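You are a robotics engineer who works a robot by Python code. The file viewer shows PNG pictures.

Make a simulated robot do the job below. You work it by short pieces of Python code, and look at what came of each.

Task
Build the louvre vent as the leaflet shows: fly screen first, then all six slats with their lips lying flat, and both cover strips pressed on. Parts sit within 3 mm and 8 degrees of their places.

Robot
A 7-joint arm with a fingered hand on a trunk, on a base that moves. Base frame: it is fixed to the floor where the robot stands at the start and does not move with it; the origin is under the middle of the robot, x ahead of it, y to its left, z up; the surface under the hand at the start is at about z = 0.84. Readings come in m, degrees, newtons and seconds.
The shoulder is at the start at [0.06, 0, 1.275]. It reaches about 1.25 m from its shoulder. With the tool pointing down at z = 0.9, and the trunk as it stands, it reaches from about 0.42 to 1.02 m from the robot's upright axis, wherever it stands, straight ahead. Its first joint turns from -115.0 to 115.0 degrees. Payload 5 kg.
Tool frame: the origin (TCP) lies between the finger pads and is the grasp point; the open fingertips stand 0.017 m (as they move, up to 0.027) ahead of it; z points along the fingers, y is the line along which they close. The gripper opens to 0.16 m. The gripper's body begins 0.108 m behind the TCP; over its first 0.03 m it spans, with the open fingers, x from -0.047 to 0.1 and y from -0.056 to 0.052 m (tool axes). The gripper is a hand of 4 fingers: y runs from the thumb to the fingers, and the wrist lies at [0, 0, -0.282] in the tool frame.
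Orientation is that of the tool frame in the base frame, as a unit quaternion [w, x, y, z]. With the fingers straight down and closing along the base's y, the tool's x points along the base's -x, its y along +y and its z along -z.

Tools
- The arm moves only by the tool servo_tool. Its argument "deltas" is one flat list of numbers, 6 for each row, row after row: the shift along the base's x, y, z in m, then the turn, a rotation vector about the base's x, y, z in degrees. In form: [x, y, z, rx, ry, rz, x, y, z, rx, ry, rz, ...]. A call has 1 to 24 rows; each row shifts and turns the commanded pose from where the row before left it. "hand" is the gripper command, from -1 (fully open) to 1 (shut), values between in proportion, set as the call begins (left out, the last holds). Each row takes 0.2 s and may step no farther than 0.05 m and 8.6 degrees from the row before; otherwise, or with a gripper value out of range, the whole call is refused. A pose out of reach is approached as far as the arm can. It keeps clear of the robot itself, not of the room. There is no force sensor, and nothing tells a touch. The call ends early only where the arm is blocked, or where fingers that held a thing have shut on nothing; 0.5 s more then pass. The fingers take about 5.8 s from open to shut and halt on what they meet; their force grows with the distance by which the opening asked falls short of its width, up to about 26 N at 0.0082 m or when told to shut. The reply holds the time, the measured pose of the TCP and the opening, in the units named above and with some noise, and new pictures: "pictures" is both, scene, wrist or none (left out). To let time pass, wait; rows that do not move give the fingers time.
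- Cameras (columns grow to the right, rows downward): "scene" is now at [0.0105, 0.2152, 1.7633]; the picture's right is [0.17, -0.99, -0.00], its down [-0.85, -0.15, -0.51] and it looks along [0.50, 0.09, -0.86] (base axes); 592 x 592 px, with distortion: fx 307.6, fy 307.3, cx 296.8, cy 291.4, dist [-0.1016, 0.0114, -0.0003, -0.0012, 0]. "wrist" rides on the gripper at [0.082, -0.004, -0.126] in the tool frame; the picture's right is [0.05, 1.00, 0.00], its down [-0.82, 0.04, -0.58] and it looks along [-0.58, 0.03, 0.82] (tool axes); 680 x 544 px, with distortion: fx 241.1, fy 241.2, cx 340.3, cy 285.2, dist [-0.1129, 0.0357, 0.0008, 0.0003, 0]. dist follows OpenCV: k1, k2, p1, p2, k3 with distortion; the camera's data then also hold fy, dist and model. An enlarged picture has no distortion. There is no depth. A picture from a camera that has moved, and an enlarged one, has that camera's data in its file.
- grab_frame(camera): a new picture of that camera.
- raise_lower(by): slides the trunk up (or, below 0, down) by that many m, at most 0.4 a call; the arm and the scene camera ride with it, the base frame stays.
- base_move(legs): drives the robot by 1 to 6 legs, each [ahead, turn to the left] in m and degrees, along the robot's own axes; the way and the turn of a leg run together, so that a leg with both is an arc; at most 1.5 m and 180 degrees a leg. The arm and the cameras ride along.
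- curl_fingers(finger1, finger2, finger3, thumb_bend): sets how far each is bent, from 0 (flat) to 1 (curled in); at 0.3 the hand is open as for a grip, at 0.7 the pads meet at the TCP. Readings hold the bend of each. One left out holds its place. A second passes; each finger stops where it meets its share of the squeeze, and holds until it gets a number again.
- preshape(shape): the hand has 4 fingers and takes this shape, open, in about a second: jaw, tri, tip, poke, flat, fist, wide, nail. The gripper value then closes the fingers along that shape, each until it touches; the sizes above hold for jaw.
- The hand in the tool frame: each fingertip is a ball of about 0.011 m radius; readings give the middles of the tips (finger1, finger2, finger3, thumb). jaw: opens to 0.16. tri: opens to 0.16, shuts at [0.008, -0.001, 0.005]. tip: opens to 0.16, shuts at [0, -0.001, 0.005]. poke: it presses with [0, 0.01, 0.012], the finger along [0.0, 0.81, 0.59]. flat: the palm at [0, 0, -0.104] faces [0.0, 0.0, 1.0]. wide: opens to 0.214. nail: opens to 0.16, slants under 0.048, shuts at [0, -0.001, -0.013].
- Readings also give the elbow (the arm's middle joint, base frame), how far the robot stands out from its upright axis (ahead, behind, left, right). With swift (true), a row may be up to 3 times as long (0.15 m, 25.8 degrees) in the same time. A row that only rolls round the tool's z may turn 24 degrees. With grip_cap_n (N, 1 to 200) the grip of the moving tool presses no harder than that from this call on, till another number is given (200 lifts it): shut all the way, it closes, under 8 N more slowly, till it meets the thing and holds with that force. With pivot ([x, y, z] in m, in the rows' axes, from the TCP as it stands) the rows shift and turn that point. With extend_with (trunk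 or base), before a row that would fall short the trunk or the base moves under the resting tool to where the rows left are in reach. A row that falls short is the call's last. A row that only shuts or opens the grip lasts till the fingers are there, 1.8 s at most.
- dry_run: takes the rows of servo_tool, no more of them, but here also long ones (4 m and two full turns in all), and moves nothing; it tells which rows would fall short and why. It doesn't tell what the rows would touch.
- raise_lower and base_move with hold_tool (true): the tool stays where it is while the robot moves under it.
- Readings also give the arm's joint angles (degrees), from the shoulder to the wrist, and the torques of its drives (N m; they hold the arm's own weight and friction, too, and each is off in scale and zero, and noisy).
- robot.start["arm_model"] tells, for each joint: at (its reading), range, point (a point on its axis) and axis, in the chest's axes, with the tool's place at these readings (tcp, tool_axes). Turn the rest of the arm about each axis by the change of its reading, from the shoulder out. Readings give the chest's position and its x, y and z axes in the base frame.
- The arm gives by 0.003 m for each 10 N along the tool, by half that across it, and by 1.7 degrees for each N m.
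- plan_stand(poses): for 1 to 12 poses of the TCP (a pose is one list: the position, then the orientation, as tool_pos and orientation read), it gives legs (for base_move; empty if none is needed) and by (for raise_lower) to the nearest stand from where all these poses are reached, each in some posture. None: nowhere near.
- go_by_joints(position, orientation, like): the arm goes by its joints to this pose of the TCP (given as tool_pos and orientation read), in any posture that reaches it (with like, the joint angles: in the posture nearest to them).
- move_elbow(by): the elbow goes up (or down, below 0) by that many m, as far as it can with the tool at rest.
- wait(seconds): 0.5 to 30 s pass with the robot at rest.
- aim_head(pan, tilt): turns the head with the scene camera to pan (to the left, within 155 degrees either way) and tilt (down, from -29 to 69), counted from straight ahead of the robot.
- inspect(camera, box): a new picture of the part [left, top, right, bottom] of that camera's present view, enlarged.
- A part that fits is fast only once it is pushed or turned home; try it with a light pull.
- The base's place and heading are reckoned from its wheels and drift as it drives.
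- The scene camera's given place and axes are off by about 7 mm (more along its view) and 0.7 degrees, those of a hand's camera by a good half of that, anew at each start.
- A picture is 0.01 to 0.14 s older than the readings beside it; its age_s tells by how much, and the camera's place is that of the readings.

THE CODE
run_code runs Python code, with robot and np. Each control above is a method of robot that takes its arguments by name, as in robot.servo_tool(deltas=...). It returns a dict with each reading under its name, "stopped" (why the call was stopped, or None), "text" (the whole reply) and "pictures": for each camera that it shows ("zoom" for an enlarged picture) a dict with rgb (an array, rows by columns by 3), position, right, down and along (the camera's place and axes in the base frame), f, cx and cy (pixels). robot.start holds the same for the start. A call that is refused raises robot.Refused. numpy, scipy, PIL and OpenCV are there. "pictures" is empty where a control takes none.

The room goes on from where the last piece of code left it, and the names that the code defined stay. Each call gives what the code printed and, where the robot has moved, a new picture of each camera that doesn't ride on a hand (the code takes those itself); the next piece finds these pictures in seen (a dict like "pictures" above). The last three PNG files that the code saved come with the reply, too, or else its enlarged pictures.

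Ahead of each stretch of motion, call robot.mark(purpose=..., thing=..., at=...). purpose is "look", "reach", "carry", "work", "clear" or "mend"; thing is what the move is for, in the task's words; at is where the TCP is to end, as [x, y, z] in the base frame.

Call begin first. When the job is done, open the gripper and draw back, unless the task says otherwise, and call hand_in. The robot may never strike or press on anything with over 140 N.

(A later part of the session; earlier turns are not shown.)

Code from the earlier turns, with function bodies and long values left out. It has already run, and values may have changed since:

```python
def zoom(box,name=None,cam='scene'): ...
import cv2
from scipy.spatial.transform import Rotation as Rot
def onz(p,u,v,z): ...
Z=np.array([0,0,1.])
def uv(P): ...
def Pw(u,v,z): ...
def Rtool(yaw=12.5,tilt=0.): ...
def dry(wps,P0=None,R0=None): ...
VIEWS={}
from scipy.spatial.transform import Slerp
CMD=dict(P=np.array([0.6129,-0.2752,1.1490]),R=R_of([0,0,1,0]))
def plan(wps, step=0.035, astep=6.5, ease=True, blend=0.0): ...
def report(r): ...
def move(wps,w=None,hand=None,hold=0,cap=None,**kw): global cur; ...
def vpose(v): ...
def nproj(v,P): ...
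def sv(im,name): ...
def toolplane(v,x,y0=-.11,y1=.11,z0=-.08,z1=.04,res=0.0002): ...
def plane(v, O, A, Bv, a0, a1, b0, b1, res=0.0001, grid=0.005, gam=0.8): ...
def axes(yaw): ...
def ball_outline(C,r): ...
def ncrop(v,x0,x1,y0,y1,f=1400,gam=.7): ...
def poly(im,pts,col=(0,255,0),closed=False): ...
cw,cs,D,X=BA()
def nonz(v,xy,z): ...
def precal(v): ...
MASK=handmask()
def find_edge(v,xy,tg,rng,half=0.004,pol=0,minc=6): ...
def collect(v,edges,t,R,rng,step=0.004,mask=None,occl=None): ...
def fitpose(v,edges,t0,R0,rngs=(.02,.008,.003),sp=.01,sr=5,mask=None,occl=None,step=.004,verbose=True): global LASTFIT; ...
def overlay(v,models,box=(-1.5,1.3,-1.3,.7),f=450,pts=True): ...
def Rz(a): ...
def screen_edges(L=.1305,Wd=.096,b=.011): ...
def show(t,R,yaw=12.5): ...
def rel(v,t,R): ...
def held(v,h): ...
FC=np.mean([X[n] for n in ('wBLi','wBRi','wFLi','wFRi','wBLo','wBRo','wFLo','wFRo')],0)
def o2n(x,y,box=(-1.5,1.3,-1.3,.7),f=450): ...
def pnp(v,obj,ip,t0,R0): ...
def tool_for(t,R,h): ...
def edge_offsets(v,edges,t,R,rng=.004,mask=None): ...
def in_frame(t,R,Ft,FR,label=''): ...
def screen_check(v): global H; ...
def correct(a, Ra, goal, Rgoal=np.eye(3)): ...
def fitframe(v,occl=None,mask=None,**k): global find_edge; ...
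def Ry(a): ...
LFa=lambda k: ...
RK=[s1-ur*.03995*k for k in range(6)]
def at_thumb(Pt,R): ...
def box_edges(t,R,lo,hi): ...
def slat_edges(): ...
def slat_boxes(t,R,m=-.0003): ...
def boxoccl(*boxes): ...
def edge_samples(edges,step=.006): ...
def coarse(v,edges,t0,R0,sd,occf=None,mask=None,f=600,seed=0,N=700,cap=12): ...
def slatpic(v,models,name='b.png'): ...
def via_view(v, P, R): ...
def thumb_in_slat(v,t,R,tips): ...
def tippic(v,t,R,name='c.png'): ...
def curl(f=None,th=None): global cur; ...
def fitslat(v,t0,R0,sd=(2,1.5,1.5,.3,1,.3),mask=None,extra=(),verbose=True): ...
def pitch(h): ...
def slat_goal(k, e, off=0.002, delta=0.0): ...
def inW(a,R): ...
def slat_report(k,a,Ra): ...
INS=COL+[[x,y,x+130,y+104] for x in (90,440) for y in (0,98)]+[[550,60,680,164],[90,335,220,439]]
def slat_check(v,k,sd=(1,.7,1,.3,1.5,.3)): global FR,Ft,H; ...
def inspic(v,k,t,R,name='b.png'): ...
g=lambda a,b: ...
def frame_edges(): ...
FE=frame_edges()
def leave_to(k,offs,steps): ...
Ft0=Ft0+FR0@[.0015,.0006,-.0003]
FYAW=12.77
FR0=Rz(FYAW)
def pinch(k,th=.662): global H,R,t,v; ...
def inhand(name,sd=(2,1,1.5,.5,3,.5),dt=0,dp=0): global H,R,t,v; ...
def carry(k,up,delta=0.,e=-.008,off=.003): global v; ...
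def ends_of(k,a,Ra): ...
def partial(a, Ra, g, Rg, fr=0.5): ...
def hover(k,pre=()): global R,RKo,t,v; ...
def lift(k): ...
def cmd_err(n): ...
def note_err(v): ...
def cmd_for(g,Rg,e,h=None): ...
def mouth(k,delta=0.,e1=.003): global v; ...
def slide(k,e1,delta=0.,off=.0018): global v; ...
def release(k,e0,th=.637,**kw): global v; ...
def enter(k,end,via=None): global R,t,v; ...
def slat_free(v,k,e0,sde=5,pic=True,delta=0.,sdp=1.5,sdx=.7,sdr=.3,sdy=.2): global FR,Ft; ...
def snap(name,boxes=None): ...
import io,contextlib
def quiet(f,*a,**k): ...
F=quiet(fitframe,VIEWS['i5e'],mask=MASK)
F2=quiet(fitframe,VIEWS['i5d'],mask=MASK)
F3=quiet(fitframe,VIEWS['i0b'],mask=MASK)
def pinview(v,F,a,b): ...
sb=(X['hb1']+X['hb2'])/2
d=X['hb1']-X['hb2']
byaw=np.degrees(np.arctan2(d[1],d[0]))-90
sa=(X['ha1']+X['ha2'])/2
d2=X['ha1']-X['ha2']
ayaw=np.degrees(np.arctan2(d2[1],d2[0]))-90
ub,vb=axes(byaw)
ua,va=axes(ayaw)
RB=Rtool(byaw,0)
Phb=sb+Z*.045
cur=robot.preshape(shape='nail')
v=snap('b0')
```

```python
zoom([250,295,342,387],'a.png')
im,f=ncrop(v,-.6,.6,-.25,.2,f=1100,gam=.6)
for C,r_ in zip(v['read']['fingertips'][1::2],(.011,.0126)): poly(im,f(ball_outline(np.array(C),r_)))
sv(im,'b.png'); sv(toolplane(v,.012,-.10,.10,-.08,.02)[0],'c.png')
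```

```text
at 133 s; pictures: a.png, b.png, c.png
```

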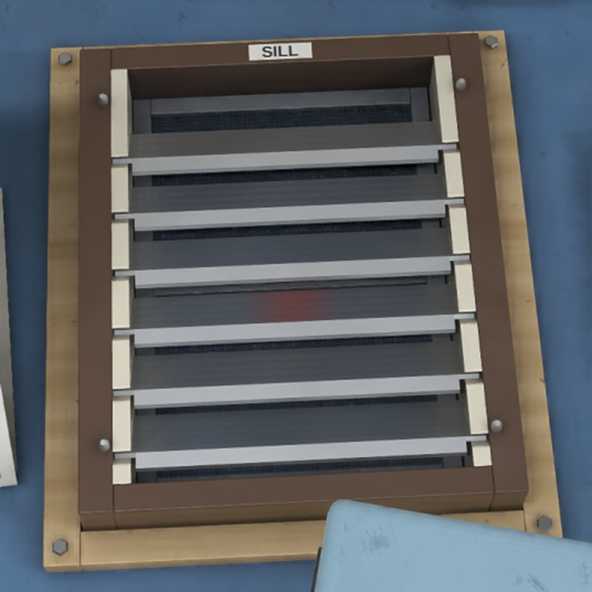

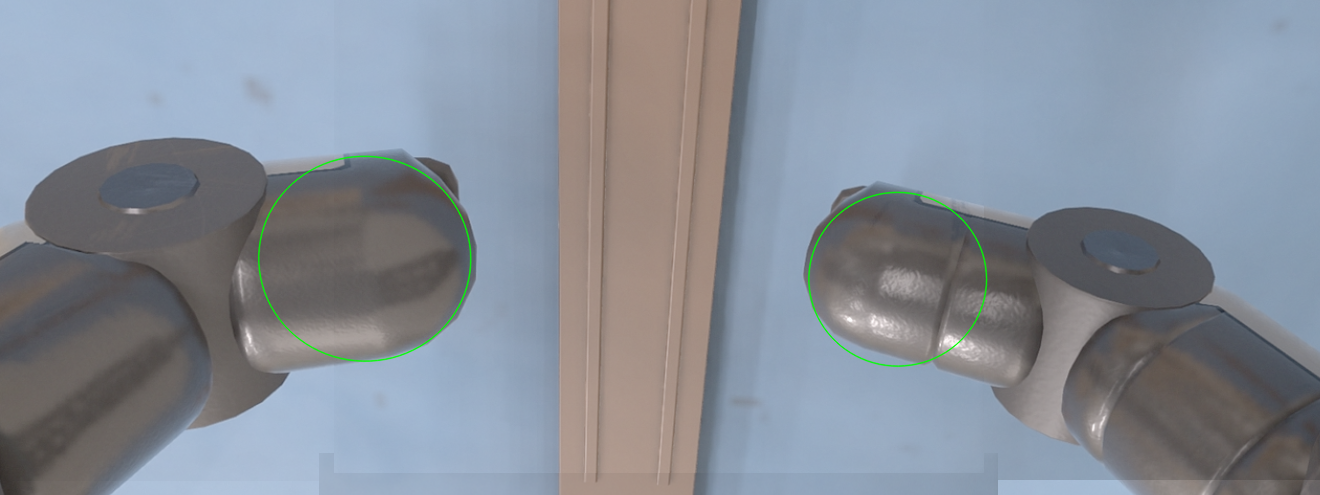

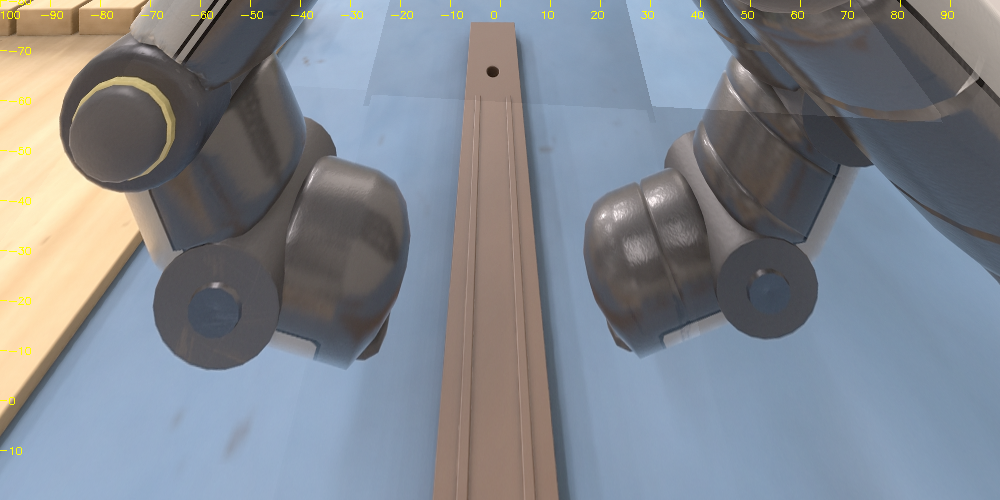

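```python
def circle(c,r,n=14):
    a=np.linspace(0,2*np.pi,n+1); r=r/np.cos(np.pi/n); p=np.array(c)+r*np.c_[np.cos(a),np.sin(a),0*a]; return [(p[i],p[i+1]) for i in range(n)]
CLO,CHI=np.array([-.01485,-.1475,-.0082]),np.array([.01485,.1475,0])
CE=box_edges(np.zeros(3),np.eye(3),CLO,CHI)+circle((0,.11,0),.0036)*2+circle((0,-.11,0),.0036)*2
NMASK=np.zeros((544,680),np.uint8)
cv2.fillPoly(NMASK,[np.array([(122,435),(115,320),(165,285),(215,252),(305,252),(322,280),(305,308),(260,318),(222,345),(255,430),(325,412),(425,430),(455,360),(410,318),(362,308),(355,275),(380,258),(455,265),(495,305),(545,228),(595,230),(616,290),(616,440),(680,480),(680,544),(0,544),(0,510)])],1)
def fitstrip(v,t0,R0,sd=(2,2,1.5,.4,.6,.4),extra=(),sr=1):
    occf=lambda t,R:boxoccl((t,R,CLO+.0003,CHI-.0003),(t,R,(-.0155,-.148,-.0012),(.0155,.148,-.0008)),*extra)
    t,R,sc=max((coarse(v,CE,t0,R0,sd,occf,NMASK,seed=s) for s in range(2)),key=lambda b:b[2]); print(' coarse',round(float(sc),3))
    return fitpose(v,CE,t,R,rngs=(.008,.004,.002),sp=.001,sr=sr,mask=NMASK,occl=occf(t,R),step=.004)
def strippic(v,models,name='b.png',pts=True):
    t,R=models[0][1:3]; ims=[]
    for y,hw,f in ((.1,.3,1083),(-.115,.15,2166)):
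        c=nproj(v,t+R@np.array([0,y,-.004])); ims.append(overlay(v,models,box=(c[0]-hw,c[0]+hw,c[1]-hw,c[1]+hw),f=f,pts=pts)[:648,:648])
    sv(np.hstack(ims),name)
def nailpic(v,name='c.png'):
    im,f=ncrop(v,-.45,.4,-.25,.2,f=1400,gam=.6); sv(im,name)
t,R=fitstrip(v,sb,Rz(byaw)); a,Ra=in_frame(t,R,sb,Rz(byaw),'strip vs prior')
yaw=np.degrees(np.arctan2(R[1,0],R[0,0])); Rg=Rtool(yaw,1.0)
if np.abs(a).max()<.004:
    P1,R1=via_view(v,t+Z*(-.0082+.004),Rg)
    r=move([(P1+Z*.012,R1,.014),(P1,R1,.005)],ease=False); print(cur['fingertips'],cur['joint torques'])
    SCOL=[[x,y,x+130,y+104] for x in (215,335) for y in (0,98,196,294,340)]
    v=snap('b1',SCOL); precal(v); t,R=fitstrip(v,t,R); H=rel(v,t,R); print(H[0]); strippic(v,[(CE,t,R,(0,255,0))]); nailpic(v)
```

```text
coarse 0.452
 fit n 162 inl 162 rms mrad 0.36 d [-0.    0.78  0.1 ] [-0.27  0.06  0.  ] sd [0.01 0.21 0.14] [0.07 0.37 0.01]
strip vs prior in frame mm [-1.13 -0.87  0.13] deg [-0.21  0.19 -0.05]
t 134.8 stopped None uv [ 0.7212 -0.076   0.8426] err mm [0.3 0.9 1. ] rot err [ 0.07  0.34 -0.16] w 0.0411
[[0.0311, 0.1246, -0.0151], [-0.0001, 0.0318, -0.012], [-0.0299, 0.125, -0.015], [0.0006, -0.0345, -0.0139]] [-0.61, -48.02, 0.71, -6.06, 0.12, -0.2, -0.23]
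 coarse 0.46
 fit n 180 inl 169 rms mrad 0.45 d [-0.01  0.02  0.06] [ 0.02 -0.25  0.01] sd [0.01 0.03 0.05] [0.03 0.28 0.01]
[ 0.0011 -0.0003 -0.0043]
at 135 s; pictures: scene, a.png, b.png, c.png
```

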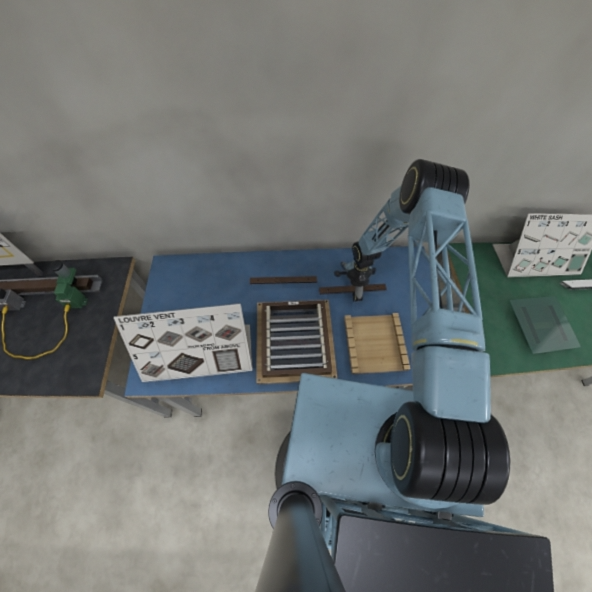

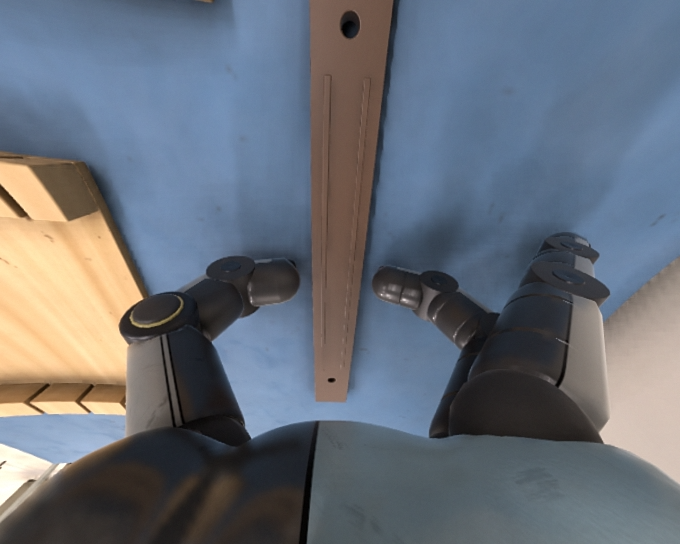

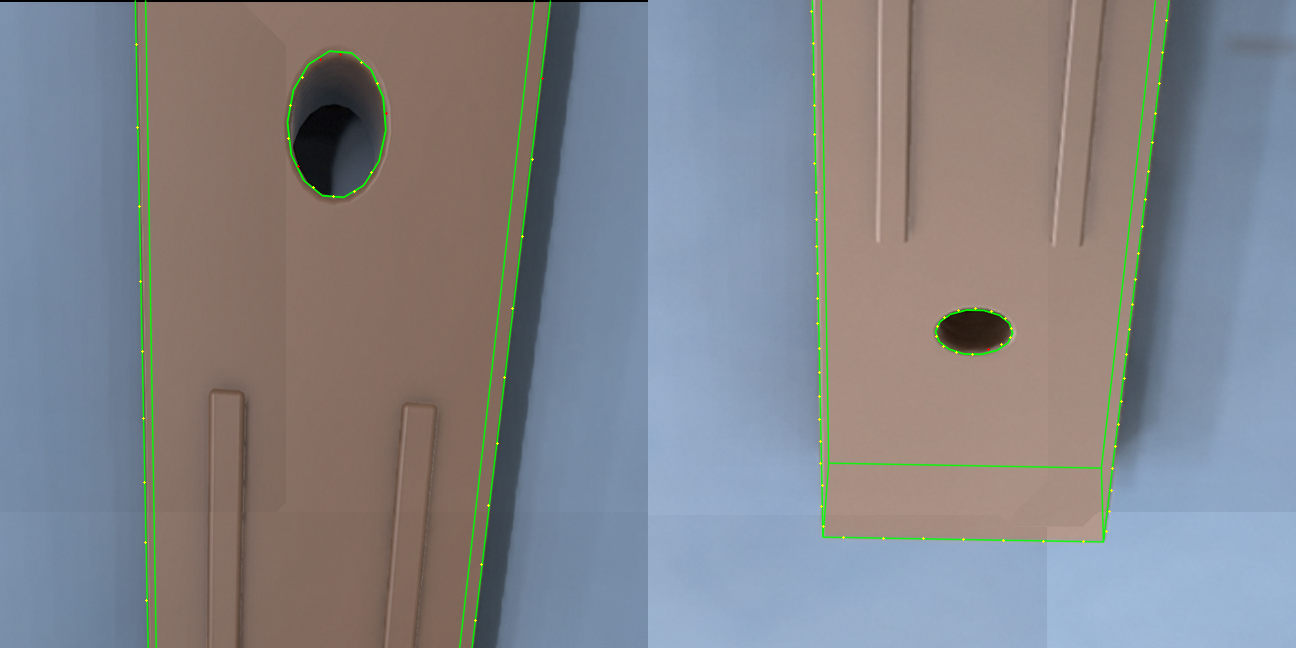

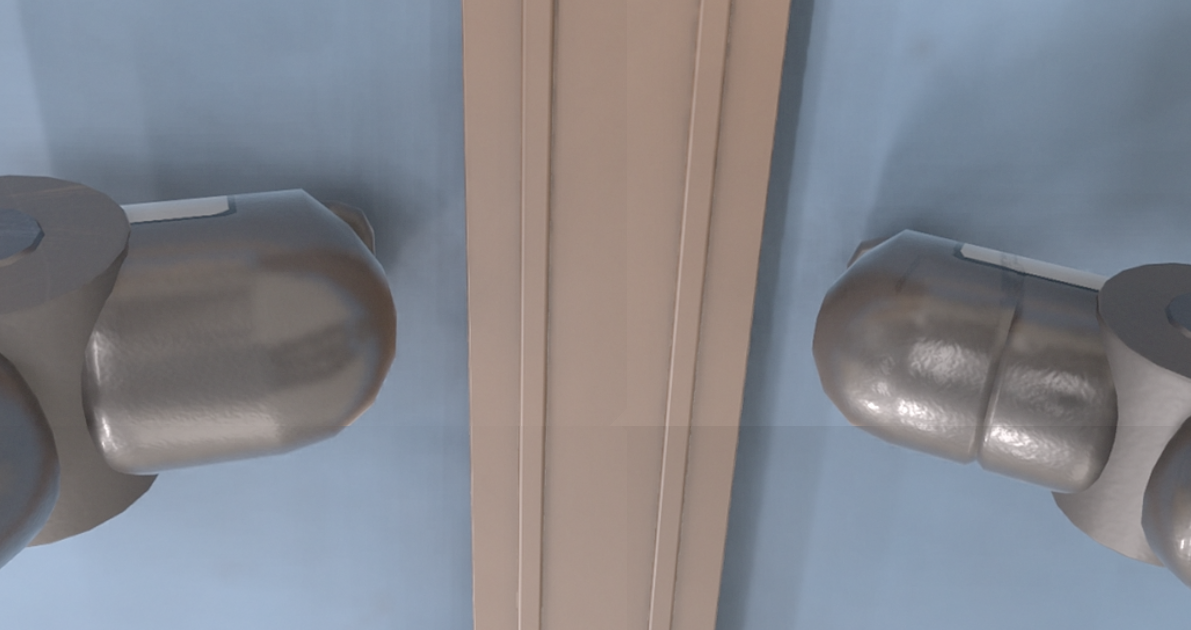

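```python
r=move([(CMD['P']-Z*.0018+vb*.001,Rtool(yaw,0))],ease=False); print(cur['fingertips'],cur['joint torques'])
r=move([],hand=1,hold=1,cap=8); print(cur['fingertips'],cur['joint torques'])
v=snap('b2',SCOL); precal(v); t,R=fitstrip(v,t,R,sd=(2,2,1.5,.4,2,.6),sr=3); H=rel(v,t,R); print(H[0],pitch(H)); show(t,R,byaw); strippic(v,[(CE,t,R,(0,255,0))]); nailpic(v)
```

```text
t 135.5 stopped None uv [ 0.7213 -0.0742  0.841 ] err mm [0.4 1.7 1.2] rot err [ 0.09  0.07 -0.  ] w 0.0411
[[0.0311, 0.1246, -0.0151], [-0.0001, 0.0318, -0.012], [-0.0299, 0.125, -0.015], [0.0006, -0.0345, -0.0139]] [-0.54, -47.69, 2.31, -6.58, 0.24, -0.09, -0.44]
t 137.2 stopped None uv [ 0.7229 -0.0752  0.843 ] err mm [1.9 0.6 3.2] rot err [ 0.13 -0.34 -0.16] w 0.0236
[[0.0297, 0.1153, -0.0074], [-0.0001, 0.021, -0.0123], [-0.03, 0.1155, -0.007], [0.0006, -0.0255, -0.0135]] [0.02, -44.96, 1.75, -5.26, 0.08, 0.16, -0.13]
 coarse 0.458
 fit n 178 inl 167 rms mrad 0.41 d [0.   0.02 0.04] [-0.02  0.12  0.02] sd [0.01 0.03 0.05] [0.03 0.29 0.01]
[ 0.0002 -0.0021 -0.0056] -0.2706177055084084
  uv [719.71 -75.4  847.14] rot [-0.19  0.09  0.05]
at 137 s; pictures: scene, a.png, b.png, c.png
```

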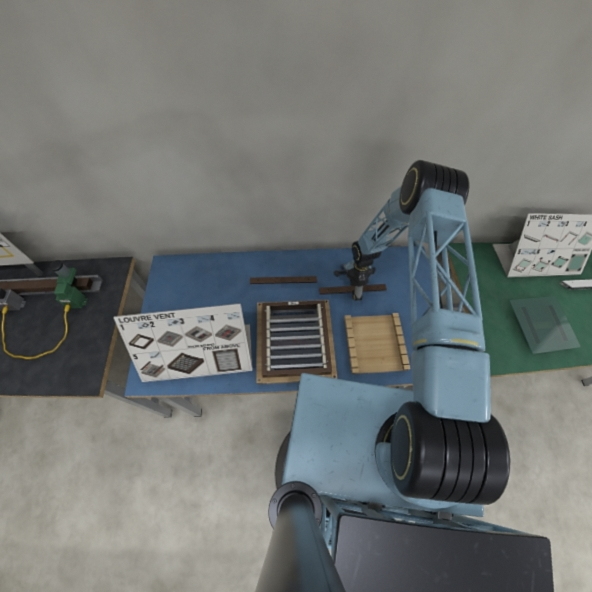

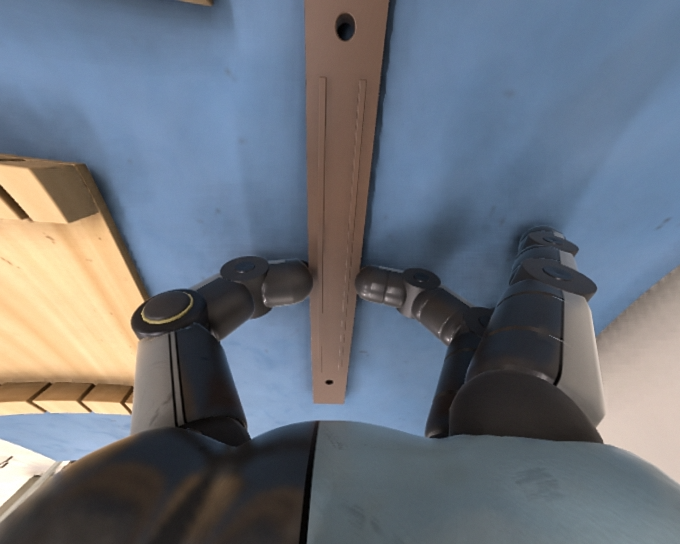

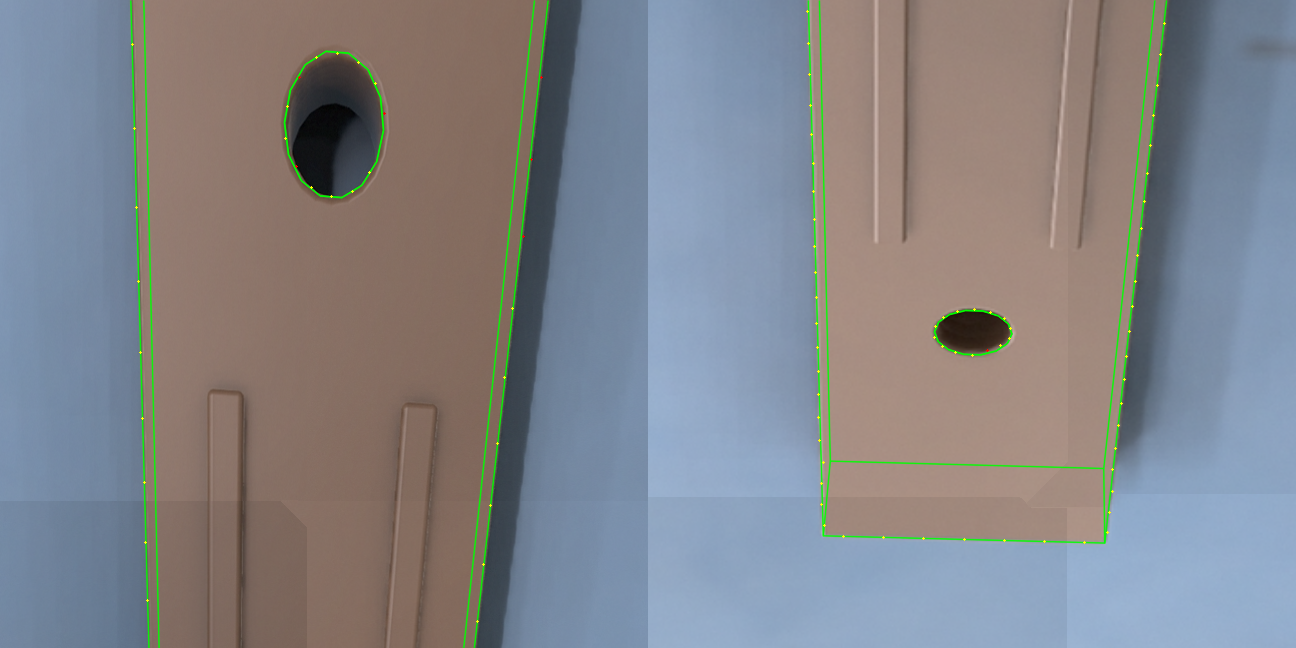

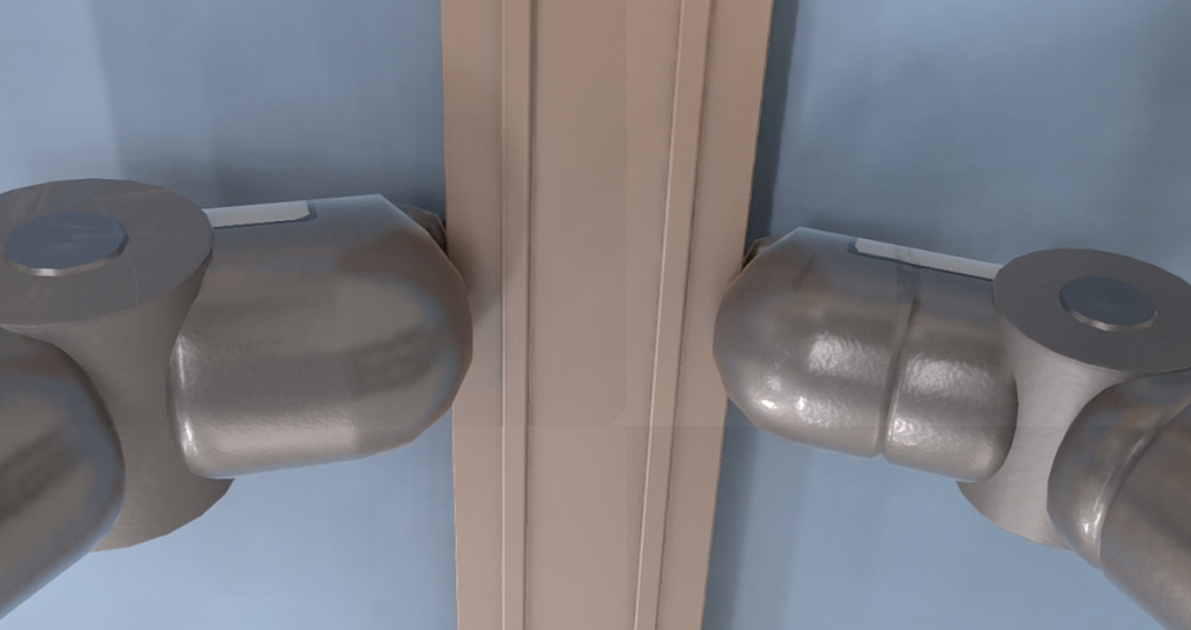

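```python
robot.mark(purpose='carry',thing='cover strip',at=[float(x) for x in Ft0+FR0@[0,-.113,.004]])
r=move([(CMD['P']+Z*.018,CMD['R'],.006)],ease=False); print(cur['fingertips'])
v=snap('b3',SCOL); precal(v); t,R=fitstrip(v,*held(v,H),sd=(2,1,1.5,1.5,3,1),sr=3); H=rel(v,t,R); print(H[0],pitch(H)); show(t,R,byaw); strippic(v,[(CE,t,R,(0,255,0))]); nailpic(v)
```

```text
t 138.3 stopped None uv [ 0.722  -0.0741  0.8576] err mm [ 1.   1.7 -0.2] rot err [ 0.16 -0.02  0.09] w 0.0204
[[0.0301, 0.1023, 0.0019], [0.0001, 0.0197, -0.0119], [-0.0297, 0.0984, 0.0023], [-0.0004, -0.0253, -0.0142]]
 coarse 0.444
 fit n 155 inl 155 rms mrad 0.36 d [-0.03  0.7  -0.07] [-0.22 -0.28  0.01] sd [0.01 0.18 0.06] [0.04 0.3  0.01]
[ 0.0008 -0.0019 -0.0023] -0.7819155318065953
  uv [719.31 -74.1  860.59] rot [-0.34  0.73 -0.08]
at 138 s; pictures: scene, a.png, b.png, c.png
```

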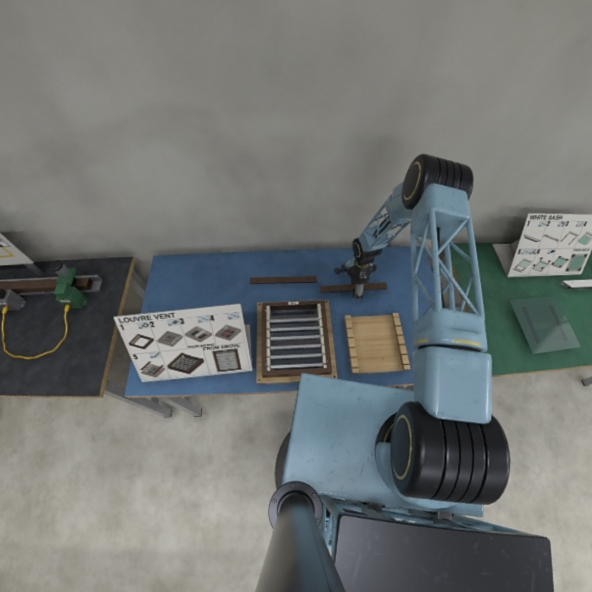

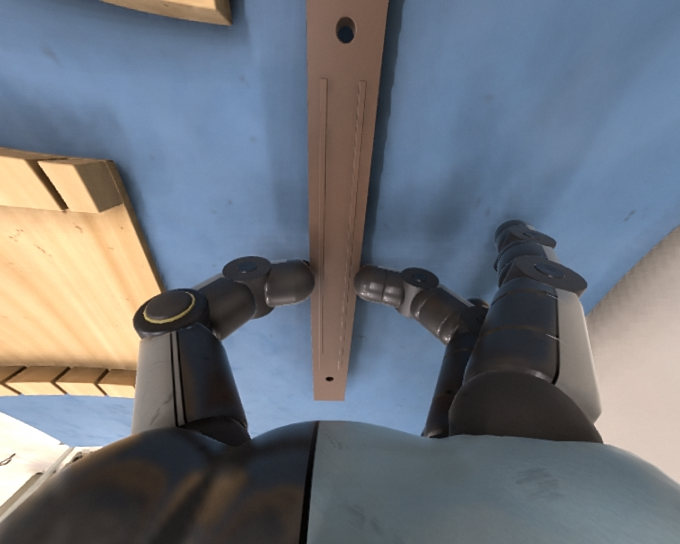

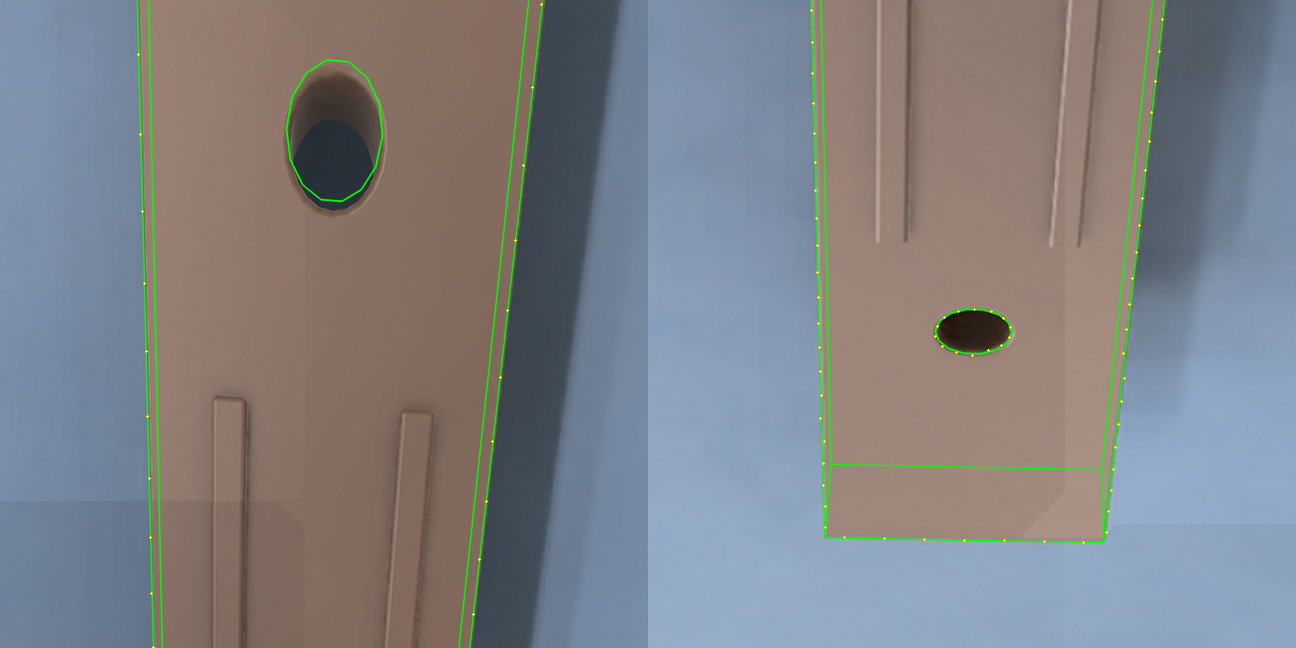

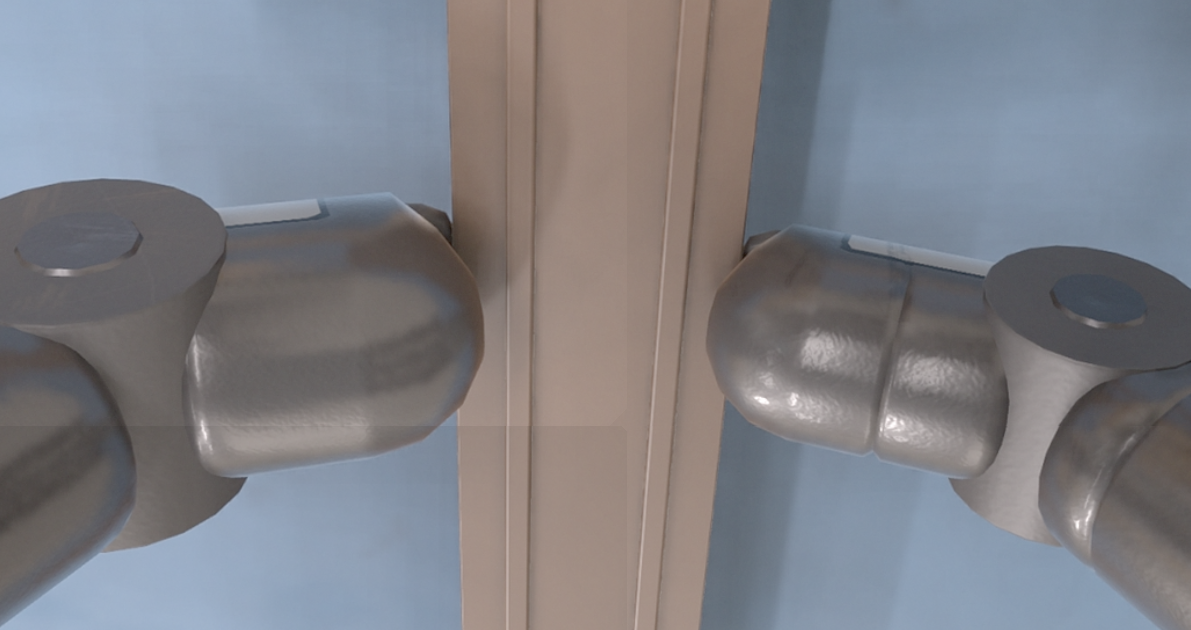

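```python
import inspect as _i
v=snap('s_hold2',None); precal(v)
t0,R0=held(v,H)
t,R=fitstrip(v,t0,R0)
h=rel(v,t,R); print(np.round(h[0]*1000,2), np.round(Rot.from_matrix(H[1].T@h[1]).as_rotvec(degrees=True),2)); print(H)
strippic(v,[(CE,t,R,(255,0,0))])
nailpic(v)
```

```text
coarse 0.448
 fit n 154 inl 154 rms mrad 0.33 d [-0.02  0.55 -0.01] [-0.17 -0.18  0.01] sd [0.01 0.19 0.06] [0.04 0.28 0.01]
[ 0.72 -1.91 -2.31] [ 0.02 -0.08 -0.  ]
(array([ 0.0008, -0.0019, -0.0023]), array([[ 0.0024,  1.    ,  0.005 ],
       [ 0.9999, -0.0024,  0.0136],
       [ 0.0137,  0.005 , -0.9999]]))
at 138 s; pictures: a.png, b.png, c.png
```

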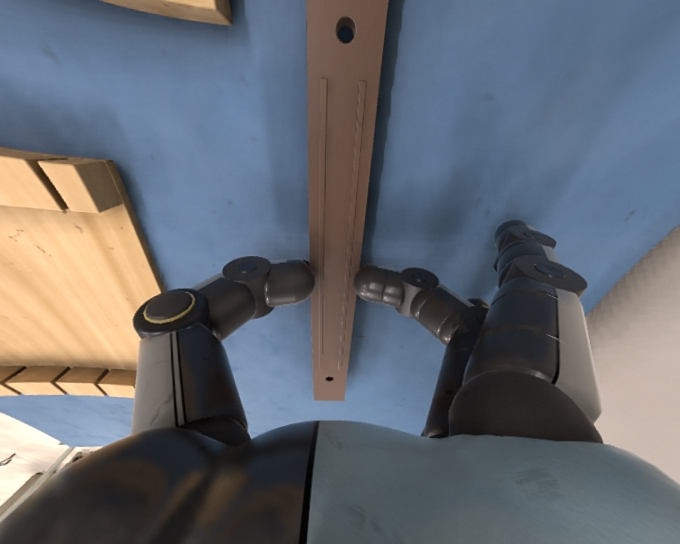

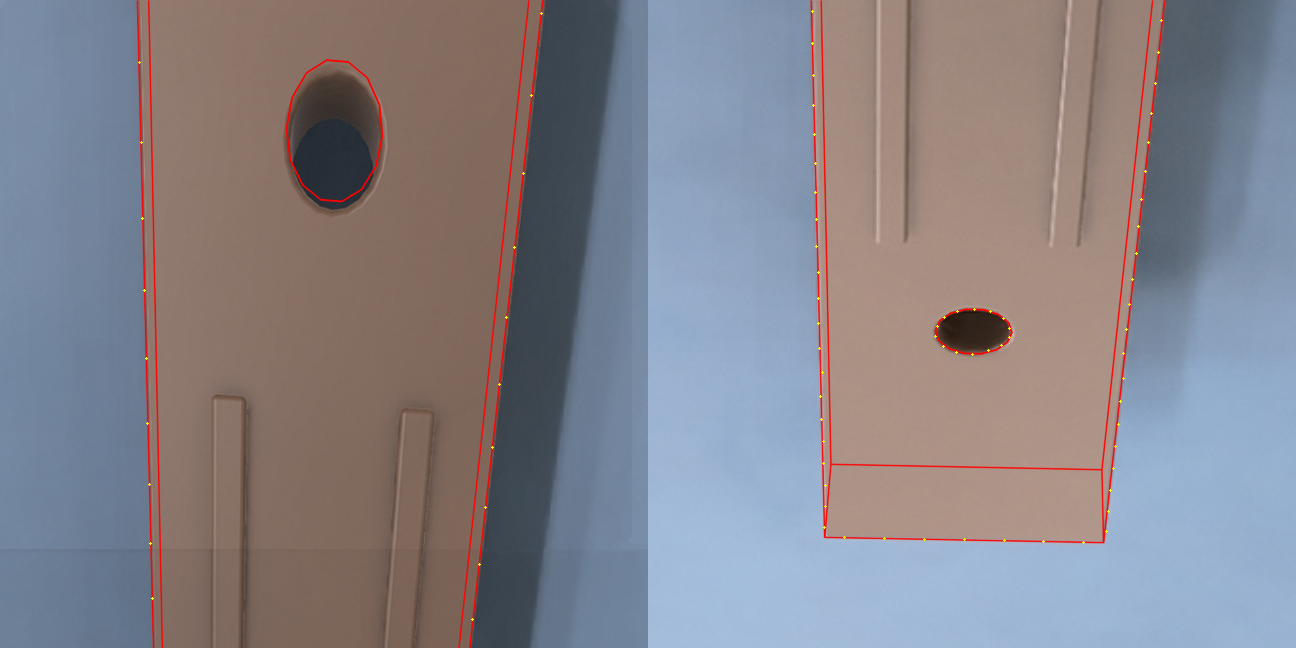

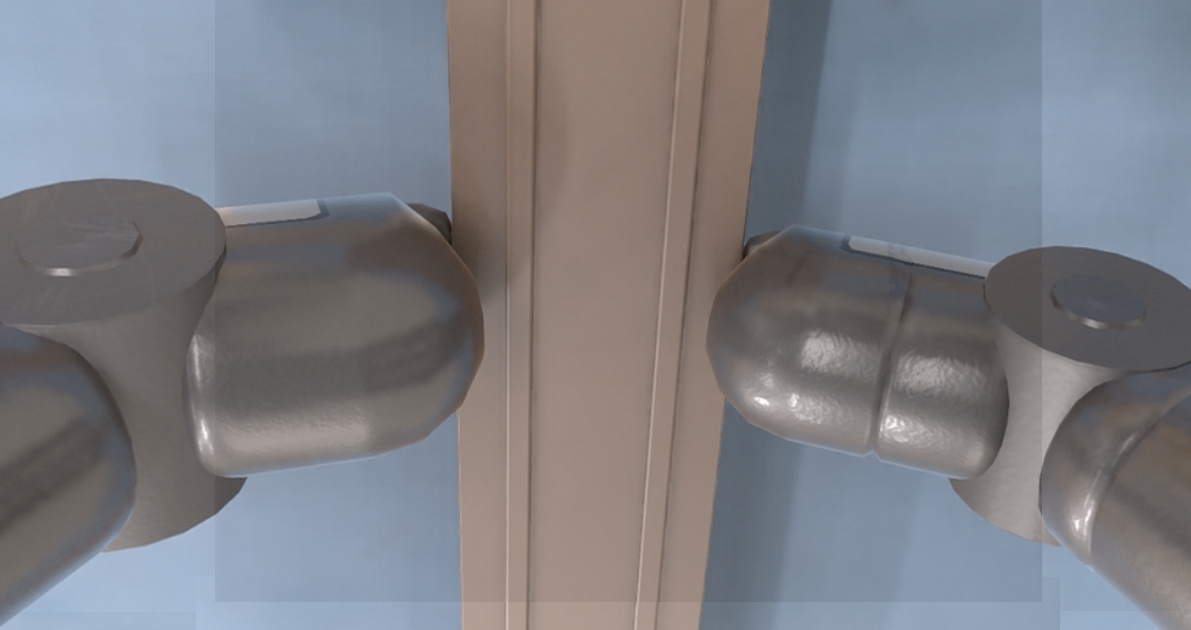

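```python
zoom([190,150,490,450],'a.png')
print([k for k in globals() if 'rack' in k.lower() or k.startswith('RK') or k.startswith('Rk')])
H=(h[0]+np.array([-0.0005,0,0]),h[1])
gR=Rz(-90); 
P1,R1=tool_for(*inW(np.array([0,-.113,.0082+.018]),gR),H)
print(uv(P1),R1, Rot.from_matrix(R1@Rtool(FYAW-90).T).as_rotvec(degrees=True))
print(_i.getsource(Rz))
```

```text
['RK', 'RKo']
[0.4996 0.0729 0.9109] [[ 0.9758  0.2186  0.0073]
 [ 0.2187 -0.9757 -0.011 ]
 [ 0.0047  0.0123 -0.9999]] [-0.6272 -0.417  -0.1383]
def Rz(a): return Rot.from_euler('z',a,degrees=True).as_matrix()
at 138 s; pictures: a.png
```

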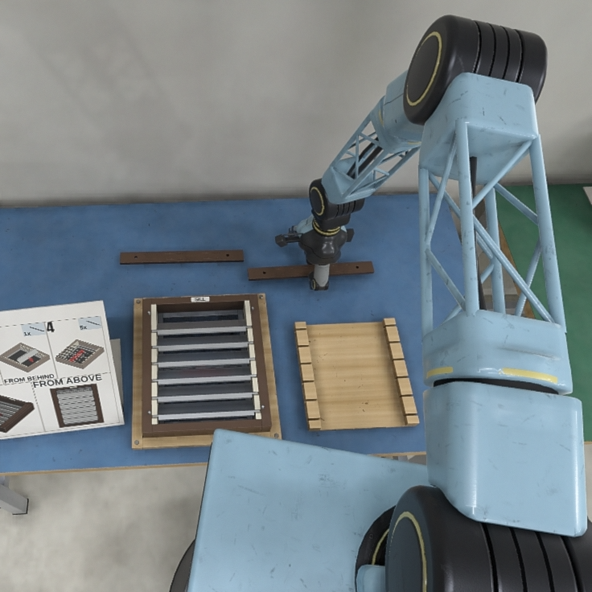

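```python
print(RK if np.size(RK)<30 else type(RK))
P0,R0=CMD['P'].copy(),CMD['R'].copy()
robot.mark(purpose='carry',thing='cover strip',at=[float(x) for x in tool_for(*inW(np.array([0,-.113,.0082]),gR),H)[0]])
sl=Slerp([0,1],Rot.from_matrix([R0,R1]))
Rm=lambda s:sl(s).as_matrix()
wps=[(P0+Z*.025,R0,.012),(P0+(P1-P0)*np.array([.1,.1,0])+Z*.068,Rm(.1),.02),(P1+(P0-P1)*np.array([.04,.04,0])+Z*.02,Rm(.98),.025),(P1,R1,.012)]
ps=plan(wps,astep=6.5,blend=1.0); print(len(ps))
for P,R in ps: print(np.round(uv(P),3), round(np.degrees(np.arctan2(R[1,1],R[0,1])),1))
```

```text
[array([ 0.5838, -0.0058,  0.89  ]), array([ 0.5449, -0.0147,  0.89  ]), array([ 0.506 , -0.0237,  0.89  ]), array([ 0.4671, -0.0327,  0.89  ]), array([ 0.4281, -0.0416,  0.89  ]), array([ 0.3892, -0.0506,  0.89  ])]
20
[ 0.721 -0.076  0.864] 14.1
[ 0.72  -0.075  0.876] 14.1
[ 0.716 -0.073  0.89 ] 12.7
[ 0.709 -0.068  0.907] 9.1
[ 0.699 -0.061  0.92 ] 5.5
[ 0.686 -0.052  0.926] -0.6
[ 0.67  -0.042  0.927] -7.0
[ 0.655 -0.032  0.927] -13.5
[ 0.64  -0.021  0.927] -20.0
[ 0.625 -0.011  0.928] -26.4
[ 0.609 -0.001  0.928] -32.9
[0.594 0.009 0.929] -39.3
[0.579 0.02  0.929] -45.8
[0.563 0.03  0.929] -52.3
[0.548 0.04  0.93 ] -58.7
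[0.533 0.051 0.93 ] -65.2
[0.518 0.06  0.93 ] -71.7
[0.508 0.067 0.925] -75.9
[0.502 0.071 0.916] -76.9
[0.5   0.073 0.911] -77.4
at 138 s; pictures: none, as the robot has not moved
```

```python
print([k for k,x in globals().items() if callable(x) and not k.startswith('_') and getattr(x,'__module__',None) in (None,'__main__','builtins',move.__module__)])
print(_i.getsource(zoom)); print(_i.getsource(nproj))
zs=zoom([330,300,390,360],'b.png')
im,f=ncrop(v,-1.5,-.8,-.8,-.2,f=1000,gam=1); sv(im,'c.png')
```

```text
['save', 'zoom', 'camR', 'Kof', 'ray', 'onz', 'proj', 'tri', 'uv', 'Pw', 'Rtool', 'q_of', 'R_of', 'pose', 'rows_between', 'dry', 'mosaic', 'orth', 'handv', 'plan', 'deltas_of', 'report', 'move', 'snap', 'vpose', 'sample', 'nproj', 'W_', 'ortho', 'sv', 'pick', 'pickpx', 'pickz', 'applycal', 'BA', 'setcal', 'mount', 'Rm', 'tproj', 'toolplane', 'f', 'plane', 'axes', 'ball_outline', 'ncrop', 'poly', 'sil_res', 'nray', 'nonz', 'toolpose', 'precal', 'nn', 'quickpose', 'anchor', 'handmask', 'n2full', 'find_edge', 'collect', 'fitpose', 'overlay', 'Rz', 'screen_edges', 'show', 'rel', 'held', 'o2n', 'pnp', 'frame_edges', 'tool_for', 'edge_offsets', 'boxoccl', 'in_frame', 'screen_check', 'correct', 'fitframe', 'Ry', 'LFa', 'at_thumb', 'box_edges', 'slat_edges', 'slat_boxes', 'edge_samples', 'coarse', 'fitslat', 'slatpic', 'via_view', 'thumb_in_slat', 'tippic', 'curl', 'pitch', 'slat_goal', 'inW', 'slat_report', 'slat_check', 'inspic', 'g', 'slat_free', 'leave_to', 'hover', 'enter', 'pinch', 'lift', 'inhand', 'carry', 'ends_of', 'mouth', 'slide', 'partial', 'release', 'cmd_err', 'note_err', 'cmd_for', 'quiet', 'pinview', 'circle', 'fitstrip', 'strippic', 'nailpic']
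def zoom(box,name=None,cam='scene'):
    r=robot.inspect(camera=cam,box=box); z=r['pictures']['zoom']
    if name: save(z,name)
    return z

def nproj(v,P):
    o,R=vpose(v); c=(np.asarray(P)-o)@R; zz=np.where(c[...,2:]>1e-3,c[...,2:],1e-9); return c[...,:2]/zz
at 138 s; pictures: b.png, c.png
```

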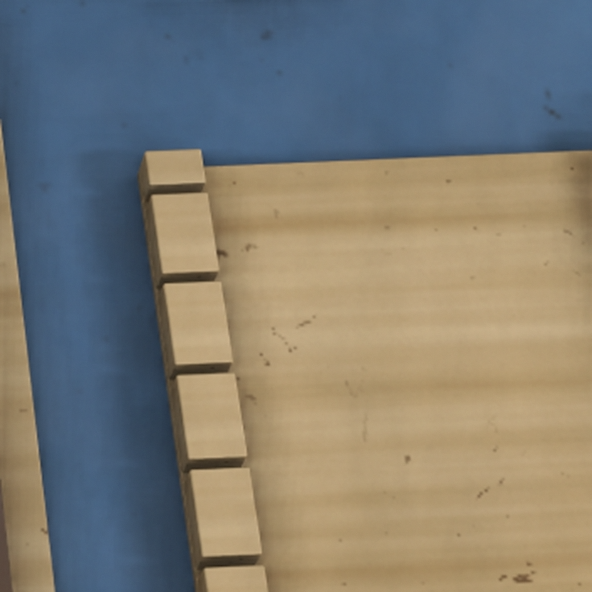

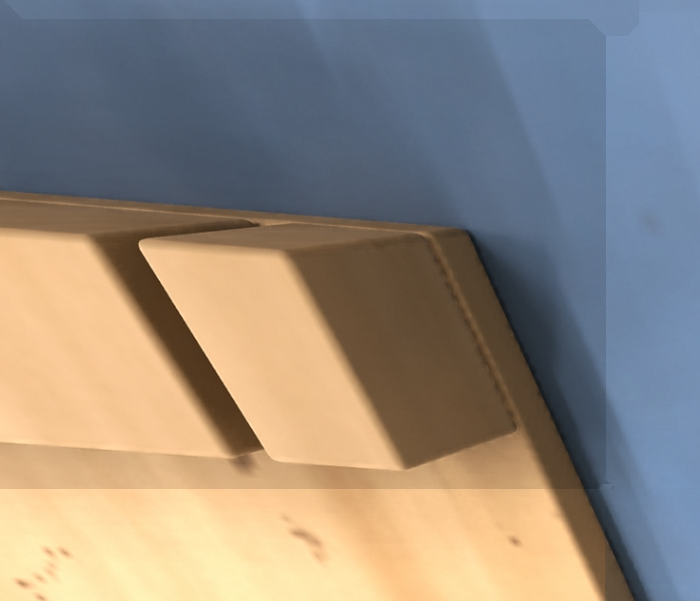

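```python
def n_of(px,py): return np.array([-1.5+px/1000,-.8+py/1000])
for z in (.8385,.845,.85,.86,.865,.87,.875):
    print(z,[np.round(uv(nonz(v,n_of(*p),z))[:2],4) for p in ((287,250),(406,468),(430,236),(517,430))], np.round(uv(onz(zs,(146,151),z))[:2],4) if 0 else '')
```

```text
0.8385 [array([ 0.5622, -0.0246]), array([ 0.5621, -0.0525]), array([ 0.5815, -0.0215]), array([ 0.5808, -0.0457])] 
0.845 [array([ 0.5691, -0.0233]), array([ 0.5691, -0.05  ]), array([ 0.5875, -0.0203]), array([ 0.5869, -0.0434])] 
0.85 [array([ 0.5744, -0.0223]), array([ 0.5744, -0.048 ]), array([ 0.5922, -0.0194]), array([ 0.5916, -0.0417])] 
0.86 [array([ 0.5851, -0.0203]), array([ 0.585 , -0.0441]), array([ 0.6015, -0.0176]), array([ 0.6009, -0.0383])] 
0.865 [array([ 0.5904, -0.0193]), array([ 0.5903, -0.0422]), array([ 0.6061, -0.0167]), array([ 0.6056, -0.0366])] 
0.87 [array([ 0.5957, -0.0183]), array([ 0.5956, -0.0402]), array([ 0.6108, -0.0159]), array([ 0.6103, -0.0348])] 
0.875 [array([ 0.601 , -0.0173]), array([ 0.601 , -0.0383]), array([ 0.6154, -0.015 ]), array([ 0.615 , -0.0331])]
at 138 s; pictures: none, as the robot has not moved
```

```python
r=move(wps,astep=6.5,blend=1.0)
print(cur['bend'],cur['fingertips'])
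v=snap('s_hov1',None); precal(v)
t,R=fitstrip(v,*held(v,H))
h=rel(v,t,R); print(np.round(h[0]*1000,2), np.round(Rot.from_matrix(H[1].T@h[1]).as_rotvec(degrees=True),2))
Ft,FR=fitframe(v,occl=boxoccl((t,R,CLO,CHI)),mask=NMASK)
a,Ra=in_frame(t,R@gR.T,Ft,FR,'strip'); e=note_err(v)
strippic(v,[(CE,t,R,(255,0,0)),(FE,Ft,FR,(0,255,0))]); nailpic(v)
```

```text
t 142.7 stopped None uv [0.5009 0.0745 0.9105] err mm [ 1.3  1.6 -0.4] rot err [ 0.12  0.22 -0.  ] w 0.0205
[0.27, 0.71, 0.27, 0.54] [[0.03, 0.0951, 0.0038], [-0.0004, 0.0198, -0.0112], [-0.0299, 0.0956, 0.0039], [0.0001, -0.0251, -0.0132]]
 coarse 0.451
 fit n 182 inl 164 rms mrad 0.53 d [ 0.06  0.09 -0.02] [ 0.05 -0.1   0.06] sd [0.02 0.03 0.05] [0.03 0.55 0.01]
[ 0.17 -1.81 -2.19] [0.31 0.21 0.01]
 fit n 77 inl 77 rms mrad 0.23 d [0.01 0.02 0.02] [-0.01 -0.01  0.01] sd [0.13 0.23 0.23] [0.08 0.05 0.08]
 frame vs prior in frame mm [-1.79  1.25  1.6 ] deg [-0.    0.04 -0.04]
strip in frame mm [   1.87 -111.73   24.94] deg [ 0.33 -0.33 -0.12]
cmd err [ 1.91  1.37 -1.15  0.12 -0.02 -0.13]
at 143 s; pictures: scene, a.png, b.png, c.png
```

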